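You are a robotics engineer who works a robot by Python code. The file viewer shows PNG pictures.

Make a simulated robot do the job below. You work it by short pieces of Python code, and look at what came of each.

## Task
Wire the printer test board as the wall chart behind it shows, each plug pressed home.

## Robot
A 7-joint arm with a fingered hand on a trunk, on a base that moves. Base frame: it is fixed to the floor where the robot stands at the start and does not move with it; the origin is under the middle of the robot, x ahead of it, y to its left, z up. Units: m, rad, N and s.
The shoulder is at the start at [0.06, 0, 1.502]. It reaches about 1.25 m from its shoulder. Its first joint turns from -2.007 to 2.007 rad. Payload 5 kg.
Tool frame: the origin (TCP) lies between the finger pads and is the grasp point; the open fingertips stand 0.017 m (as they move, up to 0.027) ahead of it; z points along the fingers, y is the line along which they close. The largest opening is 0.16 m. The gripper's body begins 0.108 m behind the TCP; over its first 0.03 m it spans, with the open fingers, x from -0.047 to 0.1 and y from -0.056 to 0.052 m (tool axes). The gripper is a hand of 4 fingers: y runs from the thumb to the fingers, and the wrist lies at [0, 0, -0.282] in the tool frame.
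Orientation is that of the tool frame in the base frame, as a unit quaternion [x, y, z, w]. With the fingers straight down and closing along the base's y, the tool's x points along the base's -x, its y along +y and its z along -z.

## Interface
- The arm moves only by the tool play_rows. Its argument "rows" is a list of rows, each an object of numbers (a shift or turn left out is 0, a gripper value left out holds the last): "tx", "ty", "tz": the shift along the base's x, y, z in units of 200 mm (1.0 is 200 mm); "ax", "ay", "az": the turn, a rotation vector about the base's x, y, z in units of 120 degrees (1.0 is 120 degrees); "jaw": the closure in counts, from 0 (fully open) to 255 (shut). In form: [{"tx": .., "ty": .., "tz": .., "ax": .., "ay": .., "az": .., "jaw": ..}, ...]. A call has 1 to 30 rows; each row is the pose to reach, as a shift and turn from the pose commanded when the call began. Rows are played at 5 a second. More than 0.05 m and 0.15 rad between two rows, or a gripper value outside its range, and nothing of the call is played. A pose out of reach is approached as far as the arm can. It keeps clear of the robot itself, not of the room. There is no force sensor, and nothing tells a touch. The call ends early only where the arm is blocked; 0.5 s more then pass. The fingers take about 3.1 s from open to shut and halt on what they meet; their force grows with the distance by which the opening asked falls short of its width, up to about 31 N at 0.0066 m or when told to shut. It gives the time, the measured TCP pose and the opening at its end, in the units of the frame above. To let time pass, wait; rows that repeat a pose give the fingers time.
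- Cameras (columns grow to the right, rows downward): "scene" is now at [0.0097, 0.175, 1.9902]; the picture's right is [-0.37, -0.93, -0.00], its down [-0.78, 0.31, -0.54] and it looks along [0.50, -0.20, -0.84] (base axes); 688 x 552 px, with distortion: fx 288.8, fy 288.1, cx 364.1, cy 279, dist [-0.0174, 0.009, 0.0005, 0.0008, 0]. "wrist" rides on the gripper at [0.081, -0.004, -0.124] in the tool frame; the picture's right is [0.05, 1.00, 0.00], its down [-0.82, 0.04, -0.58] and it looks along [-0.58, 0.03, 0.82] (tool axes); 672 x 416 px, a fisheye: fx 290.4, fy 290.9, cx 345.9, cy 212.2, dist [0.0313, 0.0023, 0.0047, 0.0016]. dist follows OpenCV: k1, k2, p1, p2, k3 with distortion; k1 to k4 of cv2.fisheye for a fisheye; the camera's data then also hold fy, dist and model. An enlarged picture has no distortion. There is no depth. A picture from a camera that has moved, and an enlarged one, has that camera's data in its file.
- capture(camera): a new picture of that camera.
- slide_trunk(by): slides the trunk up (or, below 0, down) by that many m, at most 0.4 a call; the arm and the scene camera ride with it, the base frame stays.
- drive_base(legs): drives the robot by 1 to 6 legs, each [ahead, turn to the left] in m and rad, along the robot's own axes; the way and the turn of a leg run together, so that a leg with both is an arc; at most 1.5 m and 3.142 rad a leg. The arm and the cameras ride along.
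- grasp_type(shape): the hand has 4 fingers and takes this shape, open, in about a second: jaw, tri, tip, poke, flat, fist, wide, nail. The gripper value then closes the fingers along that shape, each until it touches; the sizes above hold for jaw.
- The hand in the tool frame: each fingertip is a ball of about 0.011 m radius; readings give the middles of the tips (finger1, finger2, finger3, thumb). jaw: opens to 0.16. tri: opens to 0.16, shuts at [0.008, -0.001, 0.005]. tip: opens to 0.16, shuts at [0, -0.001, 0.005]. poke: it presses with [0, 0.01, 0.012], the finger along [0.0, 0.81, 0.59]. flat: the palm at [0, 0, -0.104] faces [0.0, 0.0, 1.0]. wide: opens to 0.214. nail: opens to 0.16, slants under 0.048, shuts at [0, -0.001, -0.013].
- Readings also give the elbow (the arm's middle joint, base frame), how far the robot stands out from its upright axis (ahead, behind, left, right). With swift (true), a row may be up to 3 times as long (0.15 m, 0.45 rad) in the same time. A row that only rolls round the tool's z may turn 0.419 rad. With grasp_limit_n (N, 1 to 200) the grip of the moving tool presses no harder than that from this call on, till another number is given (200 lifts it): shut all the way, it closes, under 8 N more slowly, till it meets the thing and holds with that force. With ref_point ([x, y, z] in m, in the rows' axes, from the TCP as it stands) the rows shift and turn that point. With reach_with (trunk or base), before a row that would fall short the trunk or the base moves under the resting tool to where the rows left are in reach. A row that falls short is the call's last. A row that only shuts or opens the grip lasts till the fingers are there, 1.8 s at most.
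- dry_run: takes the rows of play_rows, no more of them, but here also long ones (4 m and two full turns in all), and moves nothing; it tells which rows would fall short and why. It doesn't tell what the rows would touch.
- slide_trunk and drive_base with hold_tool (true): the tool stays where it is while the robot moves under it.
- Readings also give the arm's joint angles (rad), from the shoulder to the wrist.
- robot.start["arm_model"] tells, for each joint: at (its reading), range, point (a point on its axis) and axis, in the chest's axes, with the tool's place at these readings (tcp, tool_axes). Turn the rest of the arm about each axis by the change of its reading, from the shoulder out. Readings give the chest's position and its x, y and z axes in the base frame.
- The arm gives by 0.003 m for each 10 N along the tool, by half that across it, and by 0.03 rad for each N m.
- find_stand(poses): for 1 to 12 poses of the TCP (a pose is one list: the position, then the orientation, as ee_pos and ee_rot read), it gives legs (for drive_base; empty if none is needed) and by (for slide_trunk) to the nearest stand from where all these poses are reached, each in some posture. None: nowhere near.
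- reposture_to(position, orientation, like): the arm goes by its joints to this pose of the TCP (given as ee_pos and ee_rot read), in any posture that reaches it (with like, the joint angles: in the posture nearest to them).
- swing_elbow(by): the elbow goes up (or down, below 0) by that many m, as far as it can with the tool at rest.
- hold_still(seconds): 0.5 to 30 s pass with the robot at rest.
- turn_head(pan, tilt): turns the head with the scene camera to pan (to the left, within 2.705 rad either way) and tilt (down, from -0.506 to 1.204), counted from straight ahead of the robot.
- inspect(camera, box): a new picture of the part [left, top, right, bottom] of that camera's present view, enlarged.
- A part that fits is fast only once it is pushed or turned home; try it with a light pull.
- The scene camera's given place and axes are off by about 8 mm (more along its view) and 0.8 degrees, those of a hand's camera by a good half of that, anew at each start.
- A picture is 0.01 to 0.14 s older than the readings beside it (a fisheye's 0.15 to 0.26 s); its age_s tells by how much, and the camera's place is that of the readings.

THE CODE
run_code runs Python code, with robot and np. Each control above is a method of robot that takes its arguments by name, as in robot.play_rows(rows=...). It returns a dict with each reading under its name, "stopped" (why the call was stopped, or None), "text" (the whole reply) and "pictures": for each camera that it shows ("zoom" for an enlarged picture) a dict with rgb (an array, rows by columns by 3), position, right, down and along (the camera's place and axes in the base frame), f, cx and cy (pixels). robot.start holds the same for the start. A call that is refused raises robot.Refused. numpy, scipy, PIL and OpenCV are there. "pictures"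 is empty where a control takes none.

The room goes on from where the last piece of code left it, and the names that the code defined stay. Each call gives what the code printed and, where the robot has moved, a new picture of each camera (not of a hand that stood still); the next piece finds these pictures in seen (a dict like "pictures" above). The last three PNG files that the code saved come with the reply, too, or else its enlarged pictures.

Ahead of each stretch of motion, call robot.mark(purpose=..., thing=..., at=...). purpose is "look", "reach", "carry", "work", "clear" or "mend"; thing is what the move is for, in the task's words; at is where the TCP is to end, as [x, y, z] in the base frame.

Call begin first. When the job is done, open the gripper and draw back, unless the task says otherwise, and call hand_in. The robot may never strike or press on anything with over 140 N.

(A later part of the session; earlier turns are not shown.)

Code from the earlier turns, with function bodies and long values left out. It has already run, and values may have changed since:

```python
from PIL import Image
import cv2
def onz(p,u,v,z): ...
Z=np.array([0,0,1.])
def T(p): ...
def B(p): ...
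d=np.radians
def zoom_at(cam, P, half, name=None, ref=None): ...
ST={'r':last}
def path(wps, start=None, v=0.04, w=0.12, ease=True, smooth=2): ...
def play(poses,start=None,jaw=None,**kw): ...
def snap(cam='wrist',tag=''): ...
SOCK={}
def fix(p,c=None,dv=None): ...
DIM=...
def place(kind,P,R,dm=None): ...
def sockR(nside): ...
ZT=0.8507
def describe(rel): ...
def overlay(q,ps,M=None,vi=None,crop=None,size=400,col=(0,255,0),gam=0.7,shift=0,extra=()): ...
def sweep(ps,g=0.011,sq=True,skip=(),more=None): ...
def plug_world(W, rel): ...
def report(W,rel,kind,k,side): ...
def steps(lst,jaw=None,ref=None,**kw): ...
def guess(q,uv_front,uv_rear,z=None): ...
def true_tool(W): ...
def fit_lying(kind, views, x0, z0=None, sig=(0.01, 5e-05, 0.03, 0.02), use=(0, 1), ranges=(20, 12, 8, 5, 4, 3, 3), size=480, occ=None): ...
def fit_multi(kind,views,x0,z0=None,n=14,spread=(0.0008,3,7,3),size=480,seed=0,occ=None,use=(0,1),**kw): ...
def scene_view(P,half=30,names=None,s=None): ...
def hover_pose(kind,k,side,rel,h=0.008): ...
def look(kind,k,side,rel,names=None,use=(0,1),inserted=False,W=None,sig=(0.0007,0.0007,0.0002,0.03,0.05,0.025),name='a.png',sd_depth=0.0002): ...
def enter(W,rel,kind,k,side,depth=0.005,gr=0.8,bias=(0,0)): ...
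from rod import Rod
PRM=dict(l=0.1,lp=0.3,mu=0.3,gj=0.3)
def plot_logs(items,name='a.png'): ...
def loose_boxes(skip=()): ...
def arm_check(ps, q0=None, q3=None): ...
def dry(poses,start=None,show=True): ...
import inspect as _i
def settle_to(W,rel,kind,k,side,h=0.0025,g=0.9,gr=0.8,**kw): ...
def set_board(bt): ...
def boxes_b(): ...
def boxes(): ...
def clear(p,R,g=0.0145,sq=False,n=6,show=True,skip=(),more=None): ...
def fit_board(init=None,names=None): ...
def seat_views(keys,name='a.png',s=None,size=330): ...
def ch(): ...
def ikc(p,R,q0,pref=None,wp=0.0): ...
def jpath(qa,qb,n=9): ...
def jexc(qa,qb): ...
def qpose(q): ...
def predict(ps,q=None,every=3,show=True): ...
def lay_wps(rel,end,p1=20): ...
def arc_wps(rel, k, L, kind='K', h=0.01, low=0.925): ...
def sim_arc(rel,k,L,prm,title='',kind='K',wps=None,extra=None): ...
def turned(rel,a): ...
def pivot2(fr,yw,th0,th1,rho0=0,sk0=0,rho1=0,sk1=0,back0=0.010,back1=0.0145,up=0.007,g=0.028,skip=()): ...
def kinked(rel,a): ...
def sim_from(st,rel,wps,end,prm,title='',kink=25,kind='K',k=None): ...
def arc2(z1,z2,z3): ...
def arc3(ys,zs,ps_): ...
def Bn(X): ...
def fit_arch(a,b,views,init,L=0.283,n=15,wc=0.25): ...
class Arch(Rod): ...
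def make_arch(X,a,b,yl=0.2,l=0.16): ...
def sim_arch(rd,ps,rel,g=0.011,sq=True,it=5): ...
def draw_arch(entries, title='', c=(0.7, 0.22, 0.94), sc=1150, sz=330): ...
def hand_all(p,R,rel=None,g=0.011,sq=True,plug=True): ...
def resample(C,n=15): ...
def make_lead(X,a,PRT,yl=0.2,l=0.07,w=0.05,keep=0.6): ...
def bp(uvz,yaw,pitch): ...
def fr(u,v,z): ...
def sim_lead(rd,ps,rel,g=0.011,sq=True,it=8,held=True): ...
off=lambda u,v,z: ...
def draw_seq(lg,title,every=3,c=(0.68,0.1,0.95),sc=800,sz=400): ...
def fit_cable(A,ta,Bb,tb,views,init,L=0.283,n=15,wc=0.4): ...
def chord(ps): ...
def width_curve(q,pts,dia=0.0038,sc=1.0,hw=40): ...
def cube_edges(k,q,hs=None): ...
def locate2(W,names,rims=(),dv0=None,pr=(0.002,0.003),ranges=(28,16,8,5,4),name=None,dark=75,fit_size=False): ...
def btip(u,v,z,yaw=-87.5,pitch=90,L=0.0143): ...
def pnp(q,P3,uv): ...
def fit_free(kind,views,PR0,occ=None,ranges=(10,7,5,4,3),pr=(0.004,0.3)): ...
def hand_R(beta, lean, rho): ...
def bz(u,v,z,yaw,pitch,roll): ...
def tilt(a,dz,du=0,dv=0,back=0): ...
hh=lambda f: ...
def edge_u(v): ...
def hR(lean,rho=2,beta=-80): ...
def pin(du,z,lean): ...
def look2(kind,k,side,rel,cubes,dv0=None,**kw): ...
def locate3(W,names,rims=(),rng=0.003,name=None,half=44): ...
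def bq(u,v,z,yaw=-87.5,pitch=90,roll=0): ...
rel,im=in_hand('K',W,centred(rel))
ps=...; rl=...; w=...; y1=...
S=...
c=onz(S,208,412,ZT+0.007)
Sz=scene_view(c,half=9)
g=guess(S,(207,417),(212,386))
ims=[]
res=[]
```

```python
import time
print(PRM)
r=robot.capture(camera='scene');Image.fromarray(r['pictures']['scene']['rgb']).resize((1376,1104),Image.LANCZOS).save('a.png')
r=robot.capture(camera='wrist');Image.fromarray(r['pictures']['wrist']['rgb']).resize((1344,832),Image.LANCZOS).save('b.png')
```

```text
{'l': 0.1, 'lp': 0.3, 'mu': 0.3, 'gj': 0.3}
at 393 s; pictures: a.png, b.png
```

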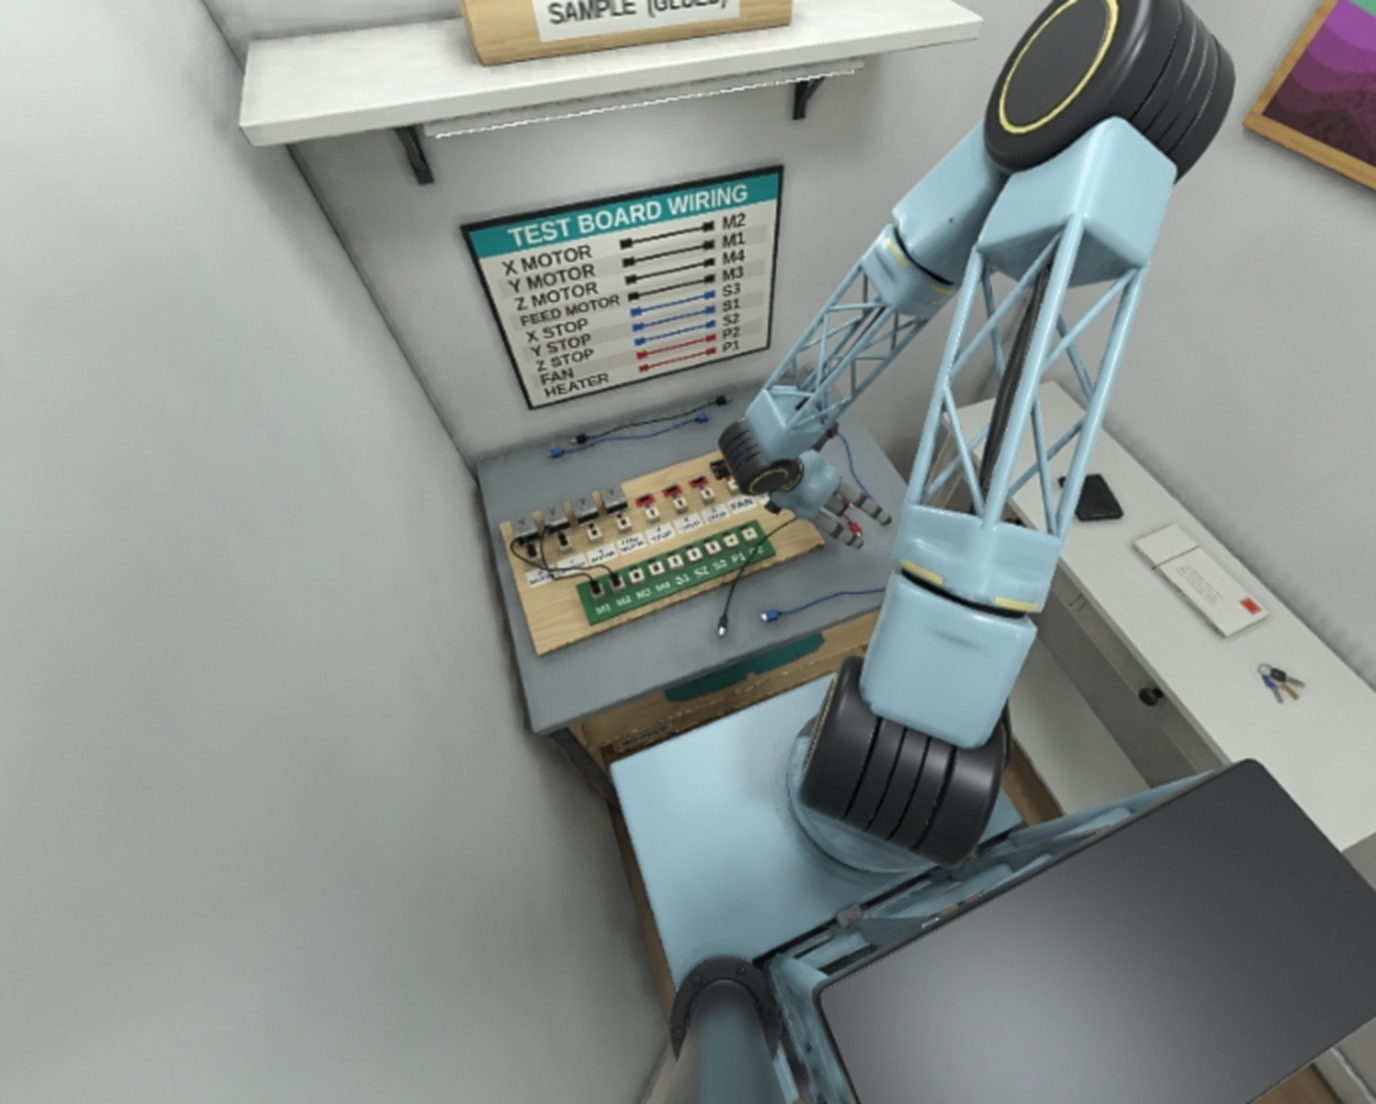

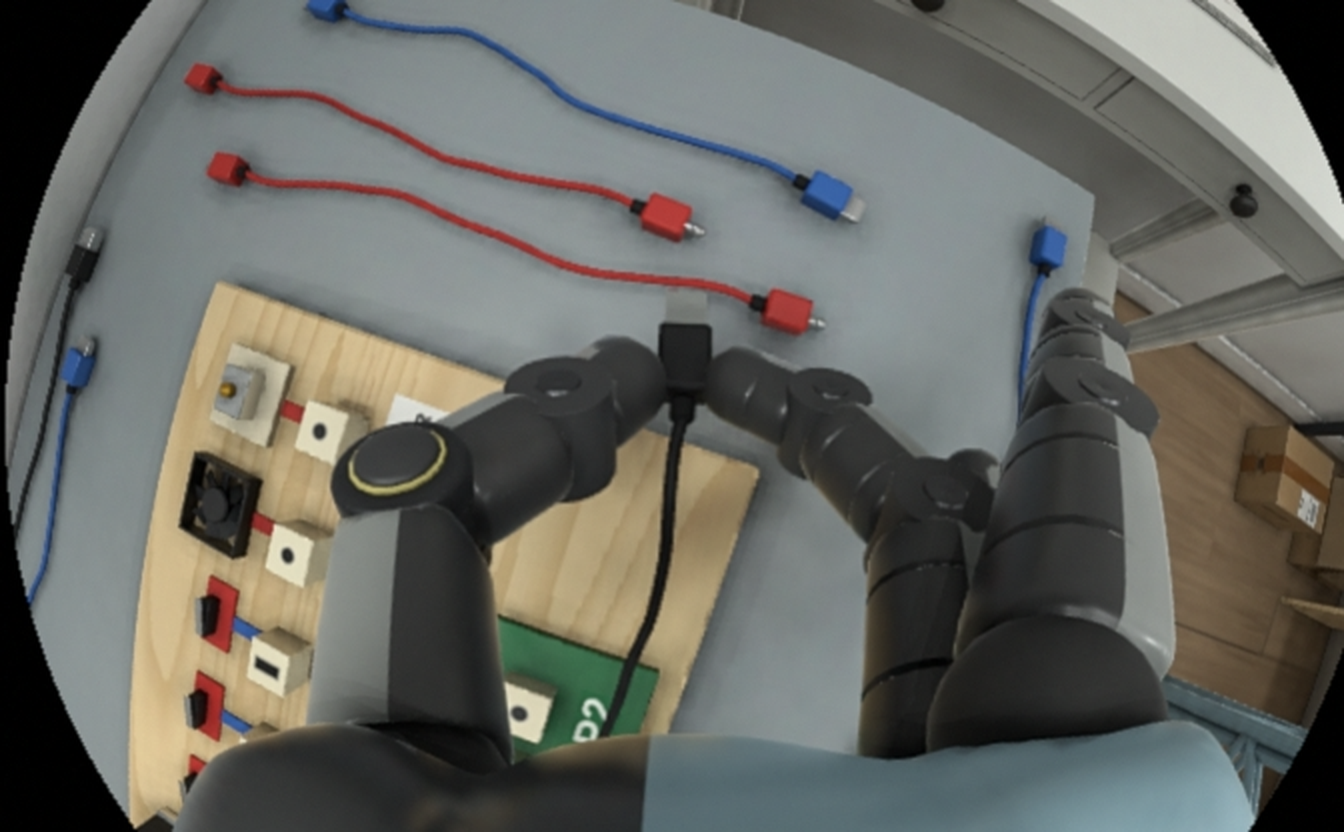

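```python
hp=hover_pose('K','M3','R',rel,0.008)
st=ST['cmd']
wA=[bq(0.655,-0.19,0.963,-70,25),bq(0.705,-0.09,0.962,-62,36),bq(0.69,0.012,0.957,-64,56),bq(0.636,0.075,0.952,-80,82),(hp[0]+B([0,-0.015,0.024]),hp[1]),hp]
t0=time.time()
its=[]
its.append(sim_from(st,rel,wA,(0.487,0.021,149),PRM,'A'))
print(time.time()-t0)
wB=[bq(0.63,-0.19,0.963,-80,30),bq(0.64,-0.09,0.965,-85,50),bq(0.635,0.012,0.96,-87,70),bq(0.63,0.075,0.952,-87.5,85),(hp[0]+B([0,-0.015,0.024]),hp[1]),hp]
its.append(sim_from(st,rel,wB,(0.487,0.021,149),PRM,'B'))
wC=[bq(0.655,-0.19,0.963,-70,25),bq(0.72,-0.09,0.962,-55,36),bq(0.72,0.02,0.957,-50,50),bq(0.66,0.095,0.952,-70,78),(hp[0]+B([0.005,-0.008,0.024]),hp[1]),hp]
its.append(sim_from(st,rel,wC,(0.487,0.021,149),PRM,'C'))
plot_logs(its)
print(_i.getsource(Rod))
```

```text
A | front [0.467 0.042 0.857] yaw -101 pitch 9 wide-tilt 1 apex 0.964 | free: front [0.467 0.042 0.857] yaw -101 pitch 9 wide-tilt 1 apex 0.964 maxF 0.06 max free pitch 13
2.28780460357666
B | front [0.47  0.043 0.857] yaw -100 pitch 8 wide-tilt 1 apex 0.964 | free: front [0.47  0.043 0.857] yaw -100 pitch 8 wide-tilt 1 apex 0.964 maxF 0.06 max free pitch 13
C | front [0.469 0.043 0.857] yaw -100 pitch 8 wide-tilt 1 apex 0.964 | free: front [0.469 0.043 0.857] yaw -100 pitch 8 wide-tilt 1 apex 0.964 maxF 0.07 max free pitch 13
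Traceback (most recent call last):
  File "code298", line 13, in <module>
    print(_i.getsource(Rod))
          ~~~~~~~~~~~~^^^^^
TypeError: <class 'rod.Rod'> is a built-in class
at 393 s; pictures: a.png
```

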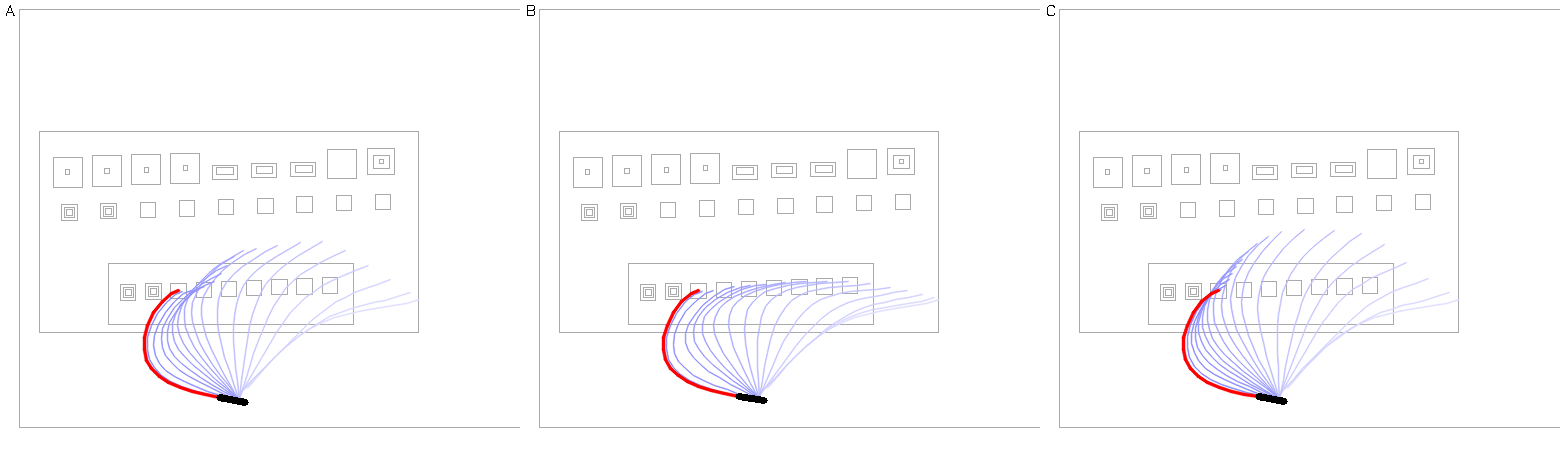

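```python
wA=[bq(0.655,-0.19,0.963,-72,26),bq(0.695,-0.09,0.962,-66,38),bq(0.68,0.012,0.957,-68,58),bq(0.636,0.075,0.952,-80,82),(hp[0]+B([0,-0.012,0.022]),hp[1]),hp]
ps=path(wA,st,v=0.03,w=0.1)
print(len(ps));sweep(ps,0.0148,True,more=loose_boxes());arm_check(ps);predict(ps);print(dry(ps,st))
for i,(p,R) in enumerate(ps): print(i,np.round(T(p+R@rel[0]),3),end='; ')
```

```text
19
  min clearance [((23.2, 'thtip', 'plugM2'), 18), ((30.4, 'thtip', 'bootM2'), 17), ((45.9, 'thtip', 'bootM2'), 16)]
  wrist max z near shelf None max u 0.688 max v 0.003
0 [ 0.79  0.77  0.74  2.4  -1.84  1.05 -2.  ] [ 0.43 -0.24  1.59] 
3 [ 0.82  0.77  0.88  2.27 -1.54  0.93 -2.28] [ 0.43 -0.24  1.59] 
6 [ 0.82  0.83  0.99  2.2  -1.34  0.91 -2.46] [ 0.44 -0.25  1.57] 
9 [ 0.87  0.95  1.12  2.14 -1.11  0.89 -2.59] [ 0.45 -0.29  1.53] 
12 [ 0.98  1.07  1.2   2.17 -0.98  0.81 -2.62] [ 0.43 -0.35  1.48] 
15 [ 1.07  1.19  1.21  2.22 -0.92  0.67 -2.58] [ 0.41 -0.39  1.43] 
18 [ 1.02  1.23  1.11  2.25 -0.98  0.51 -2.5 ] [ 0.44 -0.38  1.4 ] 
  elbow max v -0.24 max u 0.45  min q6 0.51  q7 -2.62..-2.00  q5 -1.84..-0.91
True
0 [ 0.628 -0.233  0.952]; 1 [ 0.643 -0.21   0.96 ]; 2 [ 0.657 -0.186  0.963]; 3 [ 0.672 -0.159  0.963]; 4 [ 0.686 -0.131  0.963]; 5 [ 0.694 -0.103  0.962]; 6 [ 0.694 -0.075  0.961]; 7 [ 0.69  -0.045  0.96 ]; 8 [ 0.685 -0.015  0.959]; 9 [0.681 0.009 0.957]; 10 [0.675 0.026 0.956]; 11 [0.666 0.038 0.955]; 12 [0.655 0.049 0.954]; 13 [0.645 0.06  0.953]; 14 [0.636 0.074 0.952]; 15 [0.63  0.092 0.945]; 16 [0.625 0.111 0.931]; 17 [0.624 0.121 0.916]; 18 [0.625 0.125 0.907]; def look_lying(kind,x,z0=None,sig=(0.002,0.002,0.0003,0.01,0.02,0.06),name='a.png',loc=True,free=False,W=None):
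    z0=ZT if z0 is None else z0;W=W or snap();PR=lying_pose(kind,x,z0);c=PR[0]-PR[1][:,0]*0.006
    Wz=zoom_at('wrist',c,56,None,W);W['z']=Wz
    if loc: locate(W)
    q=fix(Wz,None,W.get('dv'));P,R=toolpose(W);ft=np.array(W['rd']['fingertips']);occ=[P+R@ft[3]+SPH*0.014,P+R@ft[1]+SPH*0.012]
    PR=search(kind,q,PR,c,occ,sig);PR=search(kind,q,PR,PR[0]-PR[1][:,0]*0.006,occ,(0.0007,0.0007,sig[2],sig[3],sig[4],0.03),seed=1)
    e=Rot.from_matrix(RT.T@PR[1]).as_euler('ZYX');lift=min(p[:,2].min() for p in place(kind,*PR)[:2])-z0
    x2=np.array([*T(PR[0])[:2],0,*e]);print('plug front',T(PR[0]),'yaw,pitch,roll',np.round(np.degrees(e),1),'lift mm %.1f'%(lift*1000))
    Image.fromarray(np.hstack([cv2.resize(Wz['rgb'],(420,420),interpolation=cv2.INTER_AREA),overlay(q,place(kind,*PR),size=420)])).save(name)
    return W,x2,PR

at 393 s; pictures: scene, wrist
```

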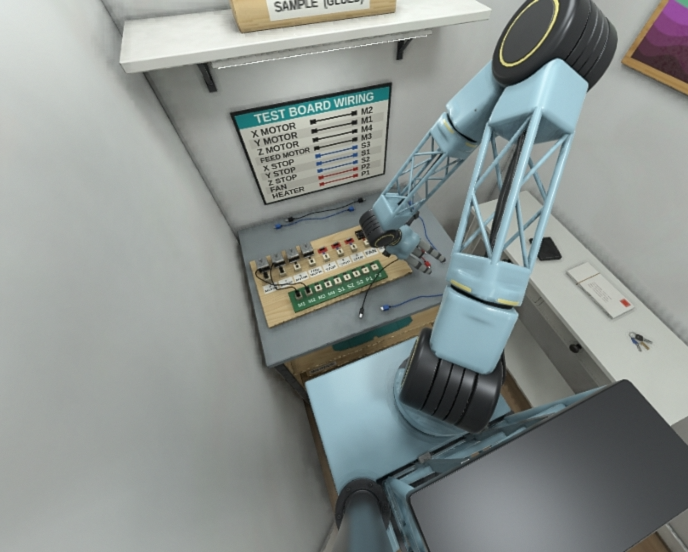

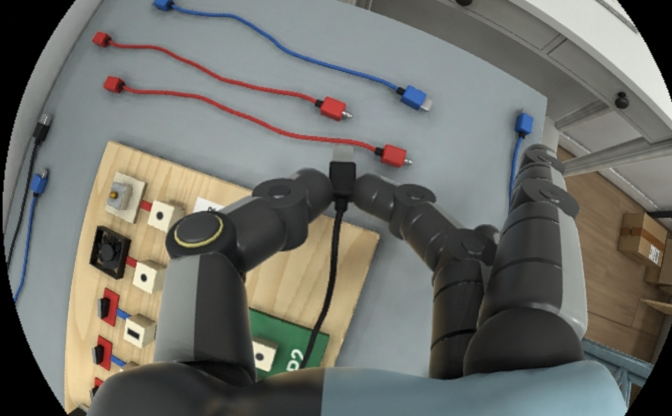

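```python
robot.mark(purpose='carry',thing='feed motor lead, plug for M3',at=list(hp[0]))
play(ps[:15],st,255)
s=snap('scene');q=fix(s)
p=zoom_at('scene',B([0.55,0.08,0.87]),70,'a.png',q)
```

```text
t 396.3 stop None uvz [0.6356 0.0727 0.9705] gap 0.0132 q [1.045, 1.136, 1.201, 2.192, -0.883, 0.73, -2.655] elbow [ 0.42 -0.38  1.45] chest z 1.2513
 err mm [ 0.4 -0.1 -1.4] rot [ 0.0015 -0.0008  0.0032]
at 397 s; pictures: scene, wrist, a.png
```

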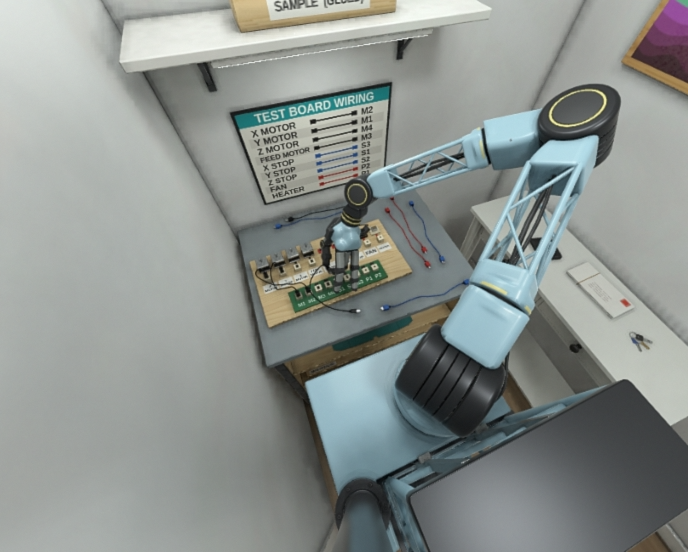

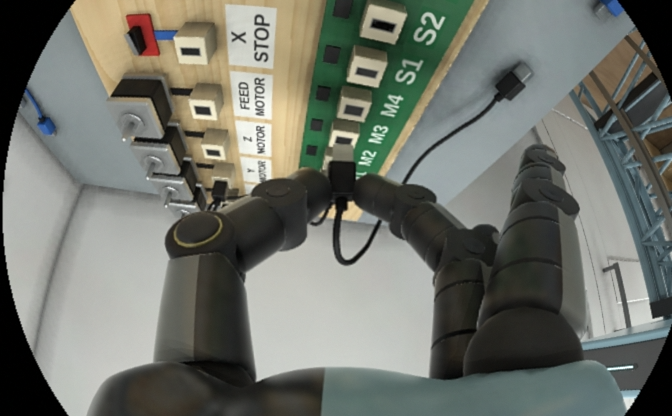

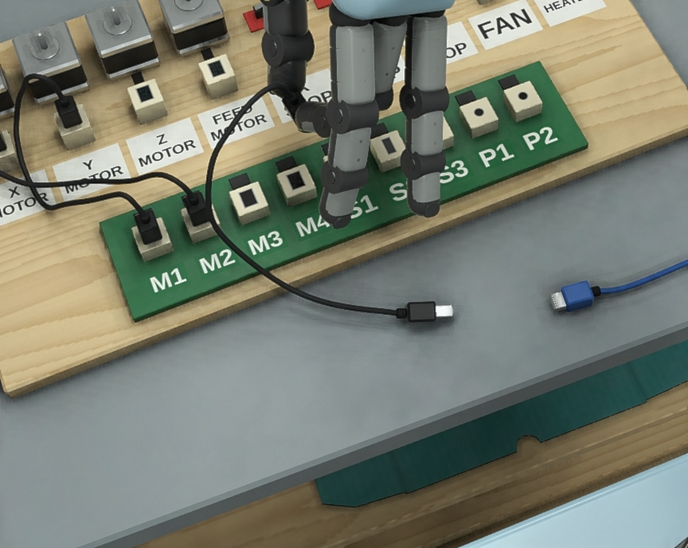

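```python
play(path([(hp[0]+B([0,-0.012,0.022]),hp[1]),hp],ps[14],v=0.025,w=0.1),ps[14],255)
time.sleep(0.4)
W,rel=look('K','M3','R',rel)
print(describe(rel) if callable(describe) else '')
p=zoom_at('scene',B([0.55,0.08,0.87]),70,'b.png')
```

```text
t 398.5 stop None uvz [0.6248 0.1186 0.9272] gap 0.0132 q [1.007, 1.215, 1.096, 2.243, -0.937, 0.49, -2.536] elbow [ 0.44 -0.38  1.41] chest z 1.2513
 err mm [ 1.4 -2.2  0.6] rot [-0.0015 -0.0009  0.0001]
search 0.63 (next -) [ 0.3 -0.1  0.1  6.7 -1.1 13.1]
d [-0.08  0.    0.16 -2.86 -1.72 -0.87] depth 0.17 rms 0.45 n 229
 theta 36.5 rho 1.5 skew 0.8  pinch in plug mm [-15.8  -0.3   1.1] tip in tool [15.22 -1.97 27.43]
cam  S1:32/0.05 M4:29/0.12 XS:25/0.06 M3:27/0.09 FM:28/0.13 ZM:29/0.07 dv [-0.44  0.12  0.68 -1.49  1.64  0.62] sd [0.15 0.13 0.13]
tip - socket mm [ 0.58 -1.21  7.87] front [ 0.46 -1.19 19.7 ] rot err deg [-0.09 -0.61  0.01]
 theta 36.5 rho 1.5 skew 0.8  pinch in plug mm [-15.8  -0.3   1.1] tip in tool [15.22 -1.97 27.43]
None
at 398 s; pictures: scene, wrist, a.png, b.png
```

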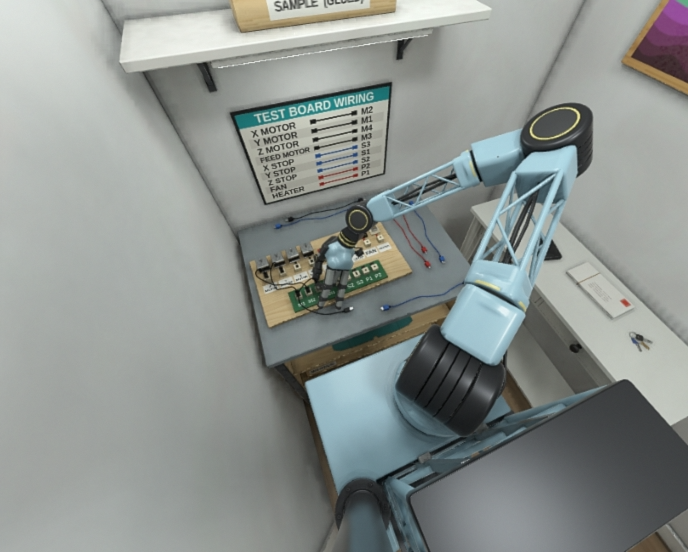

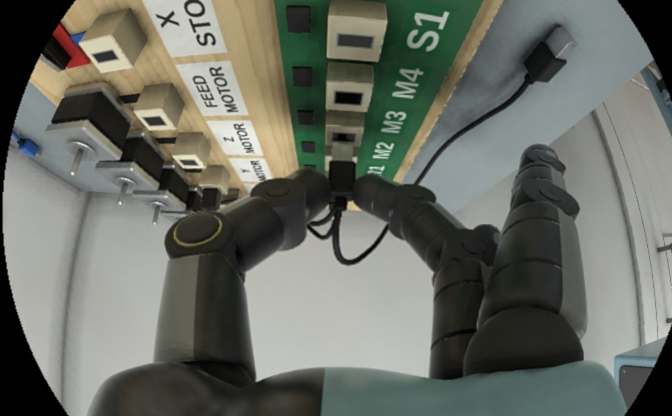

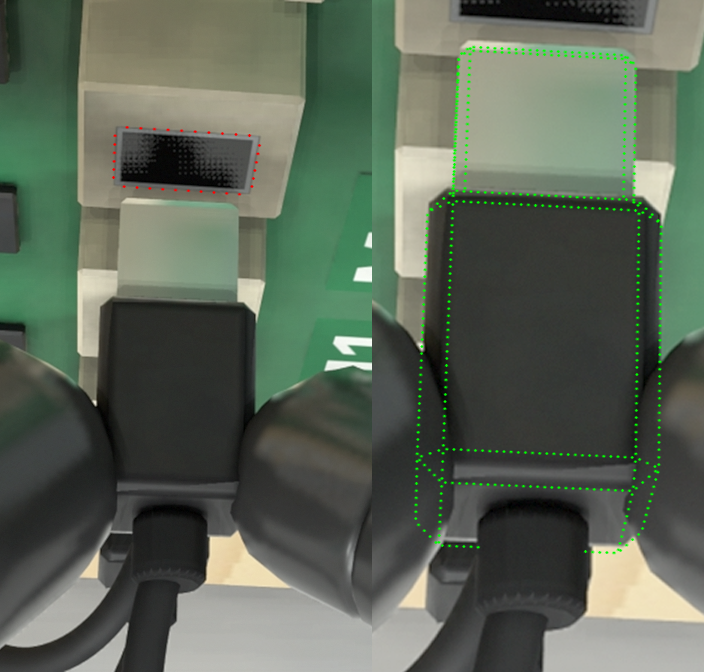

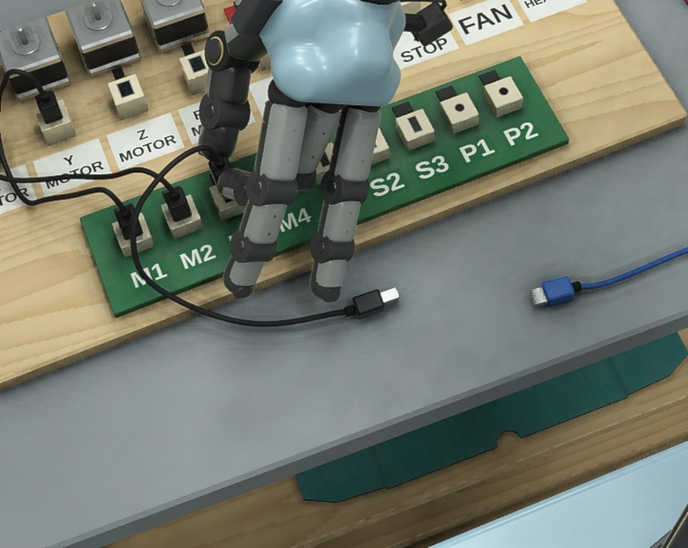

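```python
robot.mark(purpose='work',thing='plug into M3',at=list(hover_pose('K','M3','R',rel,-DIM['K'][3])[0]))
settle_to(W,rel,'K','M3','R',h=0.0038)
time.sleep(0.4)
W,rel=look('K','M3','R',rel)
```

```text
t 399.2 stop None uvz [0.6239 0.1194 0.9224] gap 0.0132 q [1.005, 1.223, 1.091, 2.238, -0.935, 0.494, -2.539] elbow [ 0.44 -0.38  1.4 ] chest z 1.2513
search 0.61 (next -) [ 0.   0.   0.3 -3.  -8.7  1. ]
d [-0.05  0.    0.1   2.7   3.57 -0.52] depth 0.12 rms 0.38 n 209
 theta 36.8 rho 1.5 skew 0.8  pinch in plug mm [-15.9  -0.2   1.5] tip in tool [15.16 -1.96 27.68]
cam  S1:32/0.04 M4:28/0.13 XS:27/0.07 M3:20/0.07 FM:26/0.08 ZM:29/0.07 dv [-0.11 -1.21  1.7  -1.05  0.65  0.62] sd [0.14 0.12 0.13]
tip - socket mm [ 0.57 -0.82  3.22] front [ 0.54 -0.77 15.05] rot err deg [-0.26 -0.15  0.05]
at 399 s; pictures: scene, wrist, a.png
```

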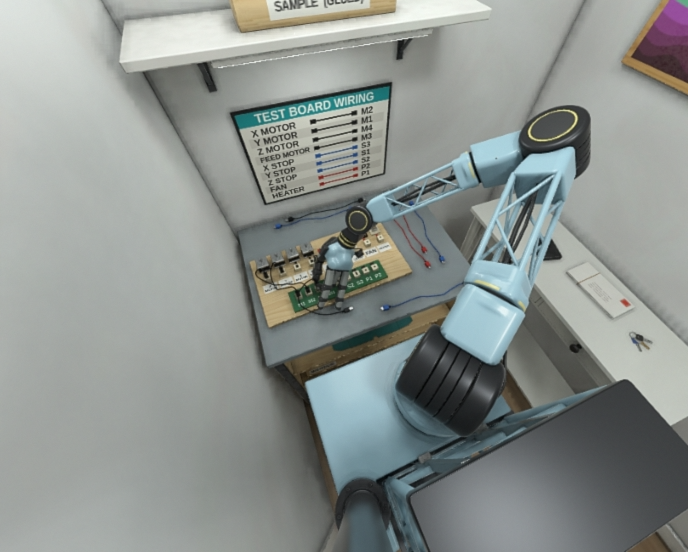

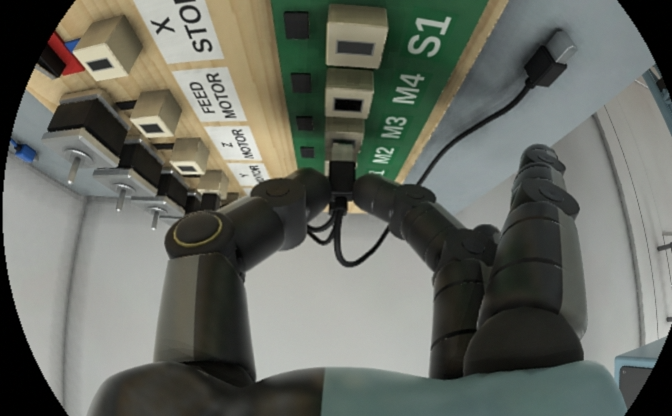

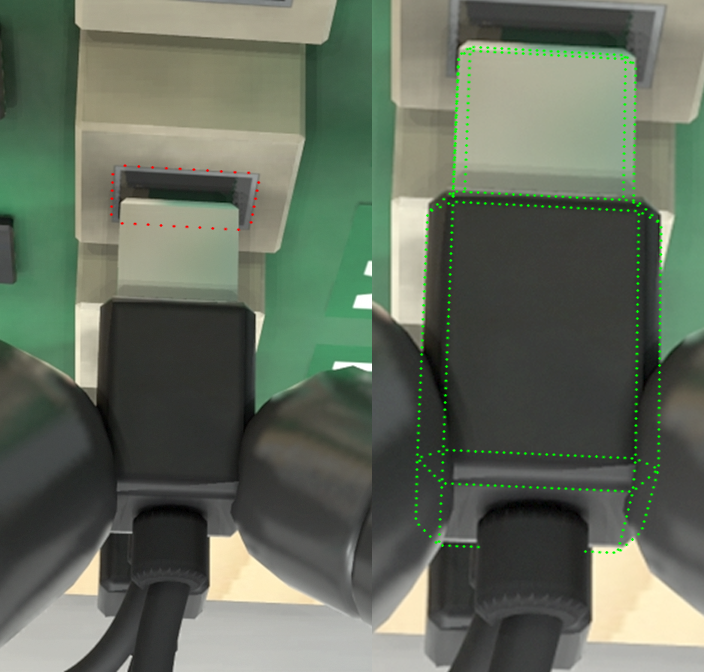

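```python
enter(W,rel,'K','M3','R')
time.sleep(0.4)
W,rel2=look('K','M3','R',rel,inserted=True)
```

```text
tip - socket mm [ 0.57 -0.82  3.22] front [ 0.54 -0.77 15.05] rot err deg [-0.26 -0.15  0.05]
t 400.7 stop None uvz [0.6237 0.1211 0.915 ] gap 0.0132 q [0.995, 1.23, 1.077, 2.234, -0.946, 0.483, -2.536] elbow [ 0.44 -0.38  1.4 ] chest z 1.2513
search 0.77 (next -) [ -0.9  -1.   -0.1  -1.6 -76.8 -10.5]
d [-0.04  0.03  0.08 -5.5  -3.91  1.34] depth 0.09 rms 0.35 n 136
 theta 41.4 rho 1.1 skew 0.2  pinch in plug mm [-15.1  -1.2   1.7] tip in tool [16.19 -2.59 25.94]
cam  S1:28/0.07 M4:32/0.14 XS:20/0.06 M3:12/0.10 FM:26/0.07 ZM:25/0.06 dv [-0.54  0.93  1.44 -1.57  1.59  1.52] sd [0.15 0.11 0.15]
tip - socket mm [ 0.31 -0.83 -2.86] front [0.36 0.18 8.92] rot err deg [-4.89  0.23  0.46]
at 401 s; pictures: scene, wrist, a.png
```

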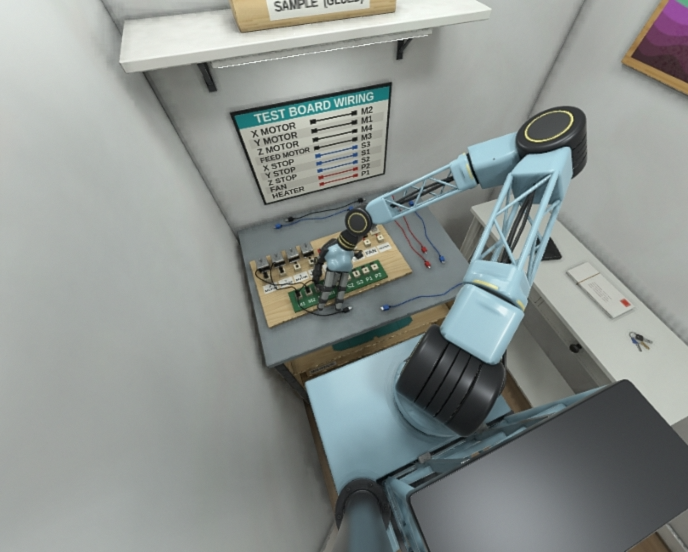

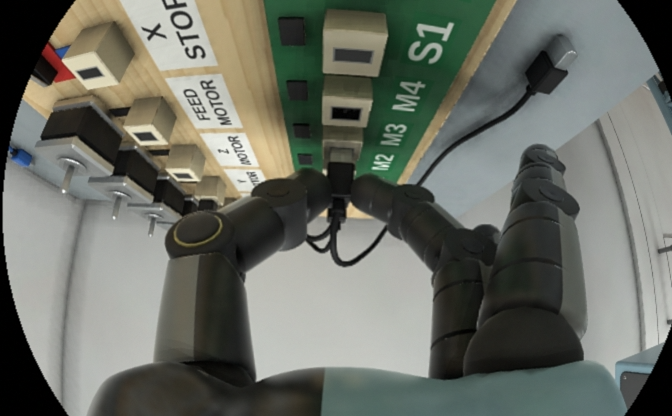

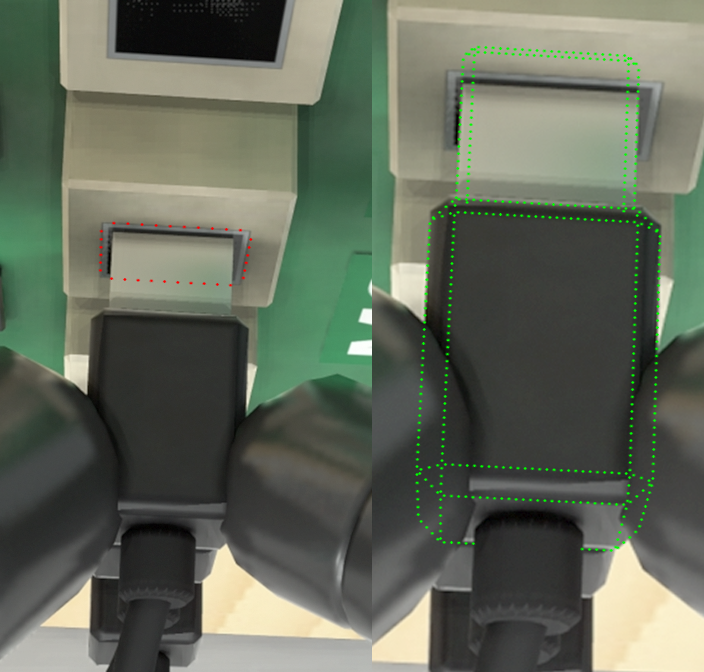

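```python
def press(W,rel,kind,k,side,cmd_off,over=0.0052,pull=0.002,gr=0.6,gl=0.7):
    # cmd_off: how far the aim already lies under the plug's place
    e,er,tip=report(W,rel,kind,k,side);P,R=true_tool(W);Pp,Rp=plug_world(W,rel);f=T(Pp)-SOCK[k]
    a,b=-f[:2]*gl;rr=tuple(-er*gr);rem=f[2]-cmd_off
    zs=[-rem*0.1,-rem*0.45,-rem*0.8,-rem-over*0.4,-rem-over,-rem-over,-rem-over*0.3,-rem+pull,-rem+pull]
    return steps([(a,b,z,*rr) for z in zs],ref=B(SOCK[k])-P,jaw=255,grasp_limit_n=26)
press(W,rel2,'K','M3','R',0.0008)
time.sleep(0.4)
W,rel3=look('K','M3','R',rel2,inserted=True)
```

```text
tip - socket mm [ 0.31 -0.83 -2.86] front [0.36 0.18 8.92] rot err deg [-4.89  0.23  0.46]
t 402.6 stop None uvz [0.6239 0.1188 0.9064] gap 0.0135 q [1.031, 1.292, 1.079, 2.222, -0.939, 0.487, -2.585] elbow [ 0.43 -0.39  1.37] chest z 1.251
search 0.74 (next -) [-0.   0.7 -0.1 20.7  2.9 11. ]
d [ 0.01 -0.02 -0.03 -1.49 -7.03 -2.09] depth -0.03 rms 0.38 n 103
 theta 41.7 rho 2.2 skew 0.7  pinch in plug mm [-15.   -0.5   1.6] tip in tool [16.32 -2.21 25.73]
cam  S1:31/0.05 M4:26/0.12 XS:25/0.07 FM:28/0.08 ZM:30/0.05 dv [-0.37 -0.6   1.13 -0.32  1.43  1.67] sd [0.15 0.11 0.18]
tip - socket mm [  0.17  -1.87 -11.88] front [ 0.14 -1.44 -0.06] rot err deg [-2.07 -0.18 -1.11]
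at 403 s; pictures: scene, wrist, a.png
```

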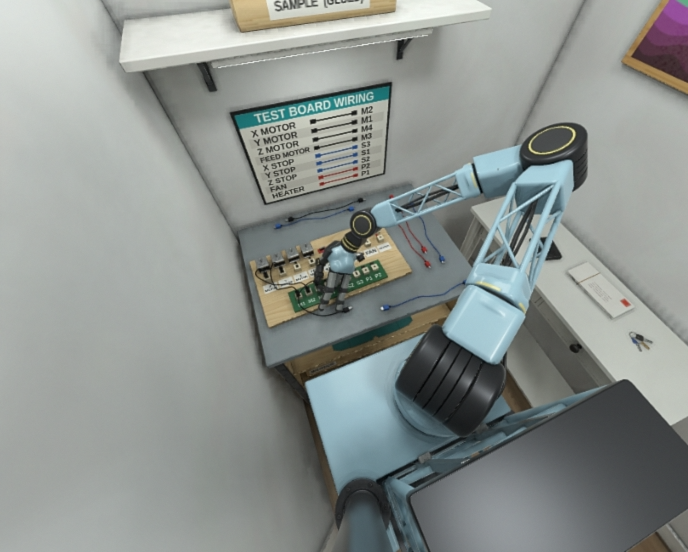

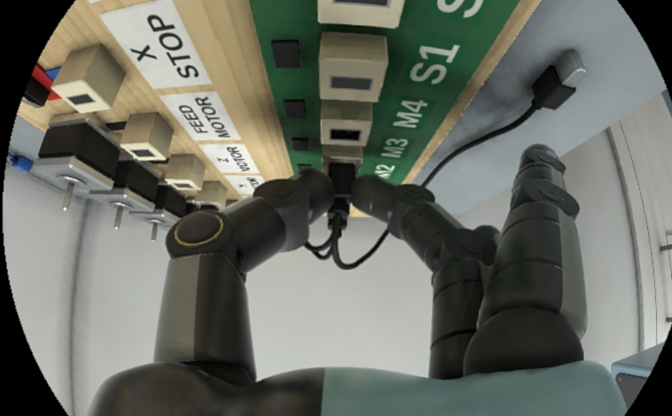

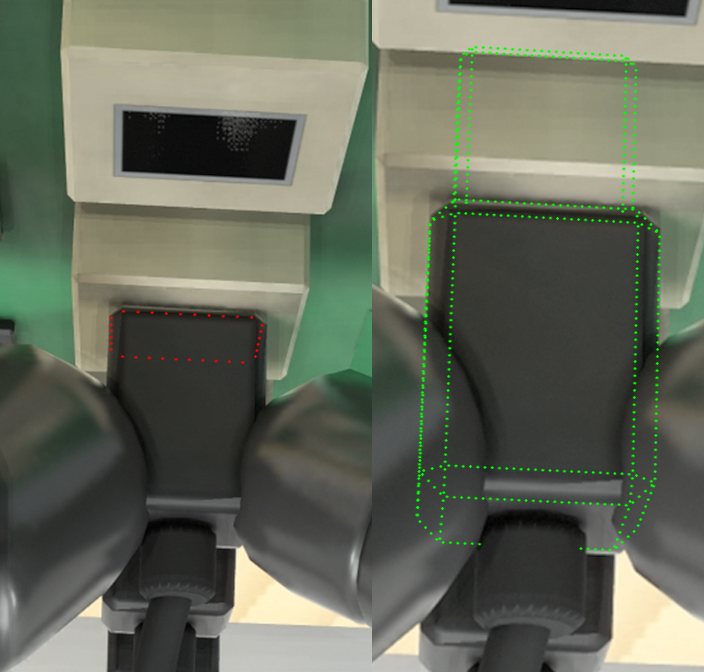

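```python
q=fix(W['z'],None,W['dv'])
ims=[overlay(q,place('K',B(SOCK['M3'])+Z*h,sockR('R'))[:1],size=600) for h in(0,0.001)]
Image.fromarray(np.hstack(ims)).save('a.png')
Wf=snap();print(T(onz(fix(Wf),562,72,ZT+0.007)),T(onz(fix(Wf),540,100,ZT+0.007)))
```

```text
[0.5232 0.0498 0.8577] [0.5191 0.0742 0.8577]
at 403 s; pictures: a.png
```

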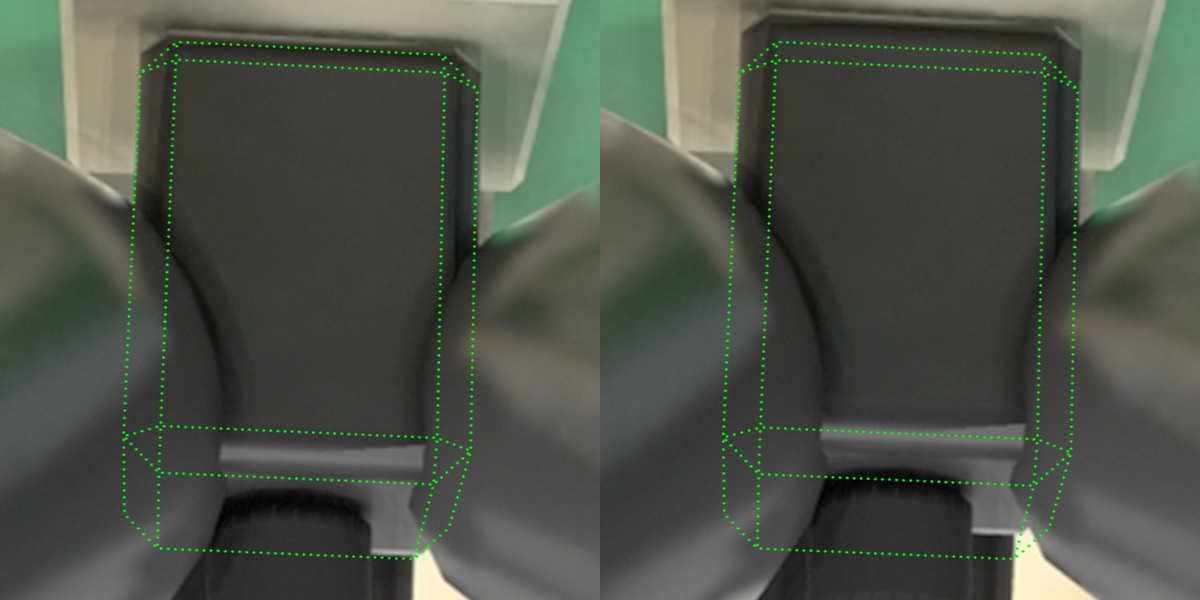

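```python
Wz=zoom_at('wrist',B([0.52,0.06,ZT+0.01]),50,None,W);qz=fix(Wz,None,W['dv'])
sv=scene_view(B([0.51,0.06,ZT+0.007]),20)
Image.fromarray(np.hstack([cv2.resize(Wz['rgb'],(552,552)),sv['rgb']])).save('a.png');print(Wz['rgb'].shape,sv['rgb'].shape)
```

```text
scene ['ZM', 'FM', 'HEAT', 'S3', 'P1', 'P2'] [-0.03 -0.01 -0.26  0.18  0.21  0.04]
Traceback (most recent call last):
  File "code306", line 3, in <module>
    Image.fromarray(np.hstack([cv2.resize(Wz['rgb'],(552,552)),sv['rgb']])).save('a.png');print(Wz['rgb'].shape,sv['rgb'].shape)
                    ~~~~~~~~~^^^^^^^^^^^^^^^^^^^^^^^^^^^^^^^^^^^^^^^^^^^^^
ValueError: all the input array dimensions except for the concatenation axis must match exactly, but along dimension 0, the array at index 0 has size 552 and the array at index 1 has size 548
at 403 s; pictures: 1429_zoom.png, 1430_zoom.png, 1431_zoom.png
```

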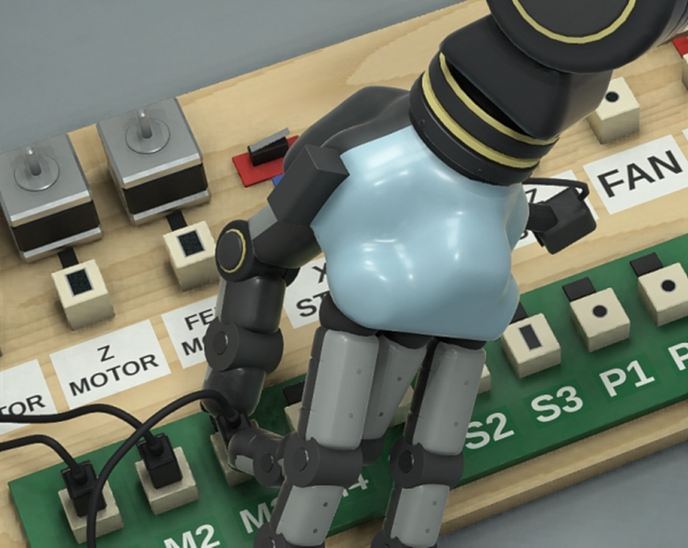

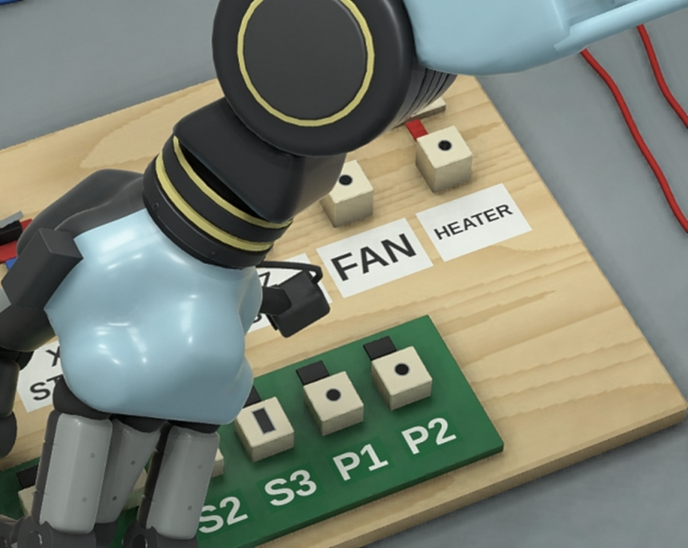

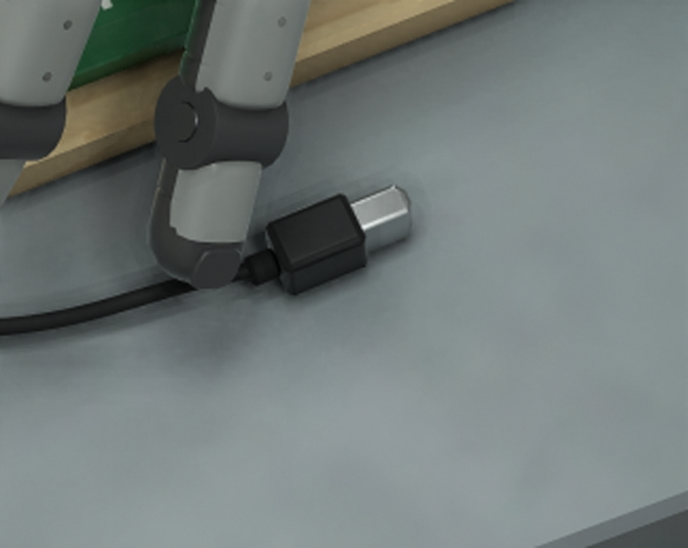

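```python
print(DIM)
a,yw=guess(sv,(355,215),(280,245));print(a,np.degrees(yw))
ims=[]
for roll in(0,90):
    x,PR,rms,M=fit_lying('K',[sv,qz],[a[0],a[1],0,yw,0,d(roll)],sig=(0.01,0.00005,0.1,0.1))
    print(roll,np.round(x[:2],4),np.round(np.degrees(x[3:]),1),rms)
    ims.append(np.hstack([overlay(v_,place('K',*PR),size=450) for v_ in(sv,qz)]))
Image.fromarray(np.vstack(ims)).save('a.png')
```

```text
{'K': array([0.0199, 0.0148, 0.0142, 0.0118, 0.0117, 0.0081, 0.0016, 0.0007]), 'B': array([0.0199, 0.0148, 0.0142, 0.009 , 0.0117, 0.0045, 0.0015, 0.0005]), 'R': array([0.0199, 0.0148, 0.0142, 0.009 , 0.005 , 0.005 , 0.0015, 0.0005])}
[0.5212 0.0521] -87.95776144483914
0 [0.521  0.0522] [-88.8   4.   -1.6] 0.7279959851419096
90 [0.5212 0.0522] [-87.    2.   91.5] 0.6783588011035391
at 403 s; pictures: a.png
```

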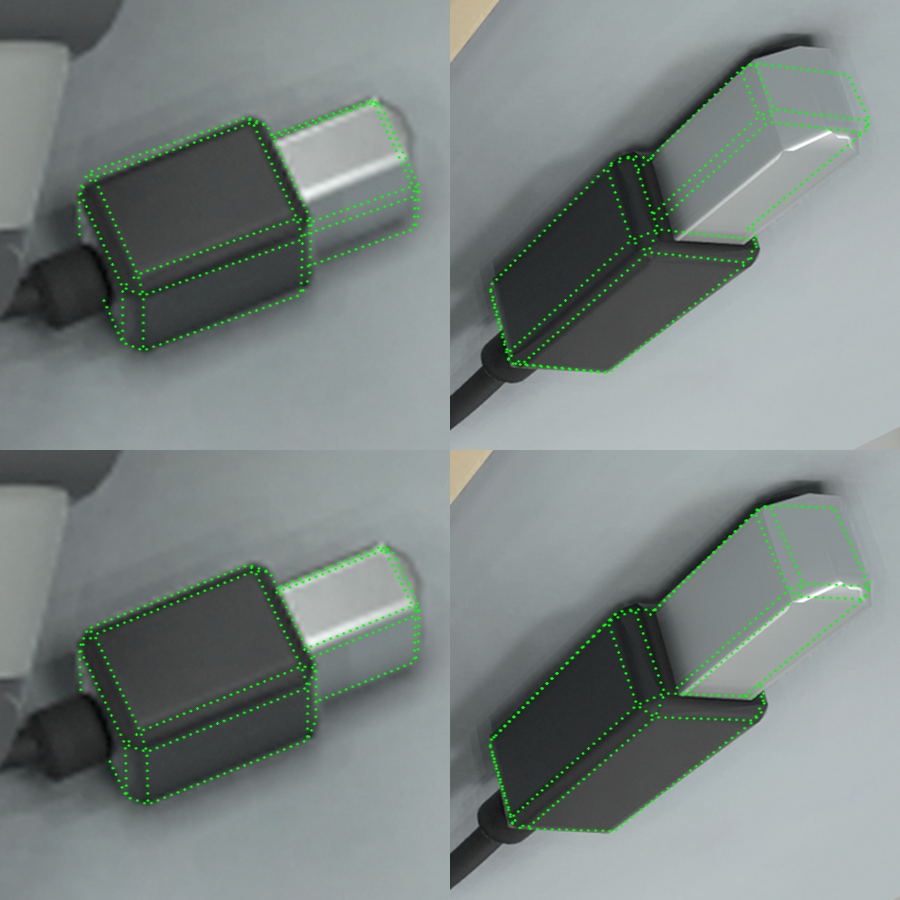

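```python
xK=x.copy();PRK=PR
import os
print(os.getcwd(),sorted(os.listdir('.'))[-30:])
pics=[(k,v.get('tag'),v['rgb'].shape,(v.get('rd') or v.get('reading') or {}).get('time')) for k,v in list(globals().items()) if isinstance(v,dict) and 'rgb' in v]
print(pics[-40:])
print(list(ST['r'].keys()))
```

```text
/workdir/runs/start0 ['.link', '.mark', '.new', '.shown', '__pycache__', 'a.png', 'b.png', 'board.png', 'c.png', 'chart.png', 'now.json', 'pics', 'printed.txt', 'rod.py', 'table.png']
[('W6', '', (416, 672, 3), None), ('W6z', None, (672, 672, 3), None), ('W7', '', (416, 672, 3), None), ('W7z', None, (672, 672, 3), None), ('W8', '', (416, 672, 3), None), ('W8z', None, (672, 672, 3), None), ('W9', '', (416, 672, 3), None), ('W9z', None, (672, 672, 3), None), ('s9', '', (552, 688, 3), None), ('s9z', None, (548, 688, 3), None), ('S', None, (548, 688, 3), None), ('Wz', None, (672, 672, 3), None), ('sz', None, (548, 688, 3), None), ('Wprev', '', (416, 672, 3), None), ('Wl', None, (672, 672, 3), None), ('Wc', None, (672, 672, 3), None), ('sw', None, (548, 688, 3), None), ('szX', None, (548, 688, 3), None), ('wX', '', (416, 672, 3), None), ('q9', None, (548, 688, 3), None), ('WK3', None, (672, 672, 3), None), ('Wa', '', (416, 672, 3), None), ('qw', None, (672, 672, 3), None), ('Wz2', None, (672, 672, 3), None), ('WB1', None, (672, 672, 3), None), ('WB1q', None, (672, 672, 3), None), ('qz', None, (672, 672, 3), None), ('qd', None, (548, 688, 3), None), ('wz', None, (672, 672, 3), None), ('qwz', None, (672, 672, 3), None), ('pw', None, (672, 672, 3), None), ('Wf', '', (416, 672, 3), None), ('Wzf', None, (672, 672, 3), None), ('Wz2f', None, (672, 672, 3), None), ('S2', None, (548, 688, 3), None), ('Wd0', None, (672, 672, 3), None), ('Sz', None, (548, 688, 3), None), ('Wp', '',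 (416, 672, 3), None), ('Wz1', None, (672, 672, 3), None), ('sv', None, (548, 688, 3), None)]
['stopped', 'text', 'clock', 'ee_pos', 'ee_rot', 'finger_gap', 'shape', 'fingertips', 'joint angles', 'elbow', "joints allow a turn about the tool's z of", 'trunk travel left (down, up)', 'robot x, y, heading', 'stands out', 'chest position', 'chest axes', 'head pan, tilt', 'pictures']
at 403 s; pictures: none, as the robot has not moved
```

```python
nm=['Wd0','Sz','Wp','Wz1','S2','Wz2f']
ims=[]
for k in nm:
    v=globals()[k];im=cv2.resize(v['rgb'],(500,int(500*v['rgb'].shape[0]/v['rgb'].shape[1])));c=np.zeros((500,500,3),np.uint8);c[:im.shape[0]]=im
    cv2.putText(c,k+' '+str((v.get('rd') or v.get('reading') or {}).get('clock')),(5,20),0,0.6,(255,0,0),2);ims.append(c)
Image.fromarray(np.vstack([np.hstack(ims[:3]),np.hstack(ims[3:])])).save('a.png')
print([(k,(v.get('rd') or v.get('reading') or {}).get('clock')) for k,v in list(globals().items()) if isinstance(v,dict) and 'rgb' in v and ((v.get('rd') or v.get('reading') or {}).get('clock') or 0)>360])
```

```text
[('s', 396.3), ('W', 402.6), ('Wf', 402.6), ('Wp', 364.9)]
at 403 s; pictures: a.png
```

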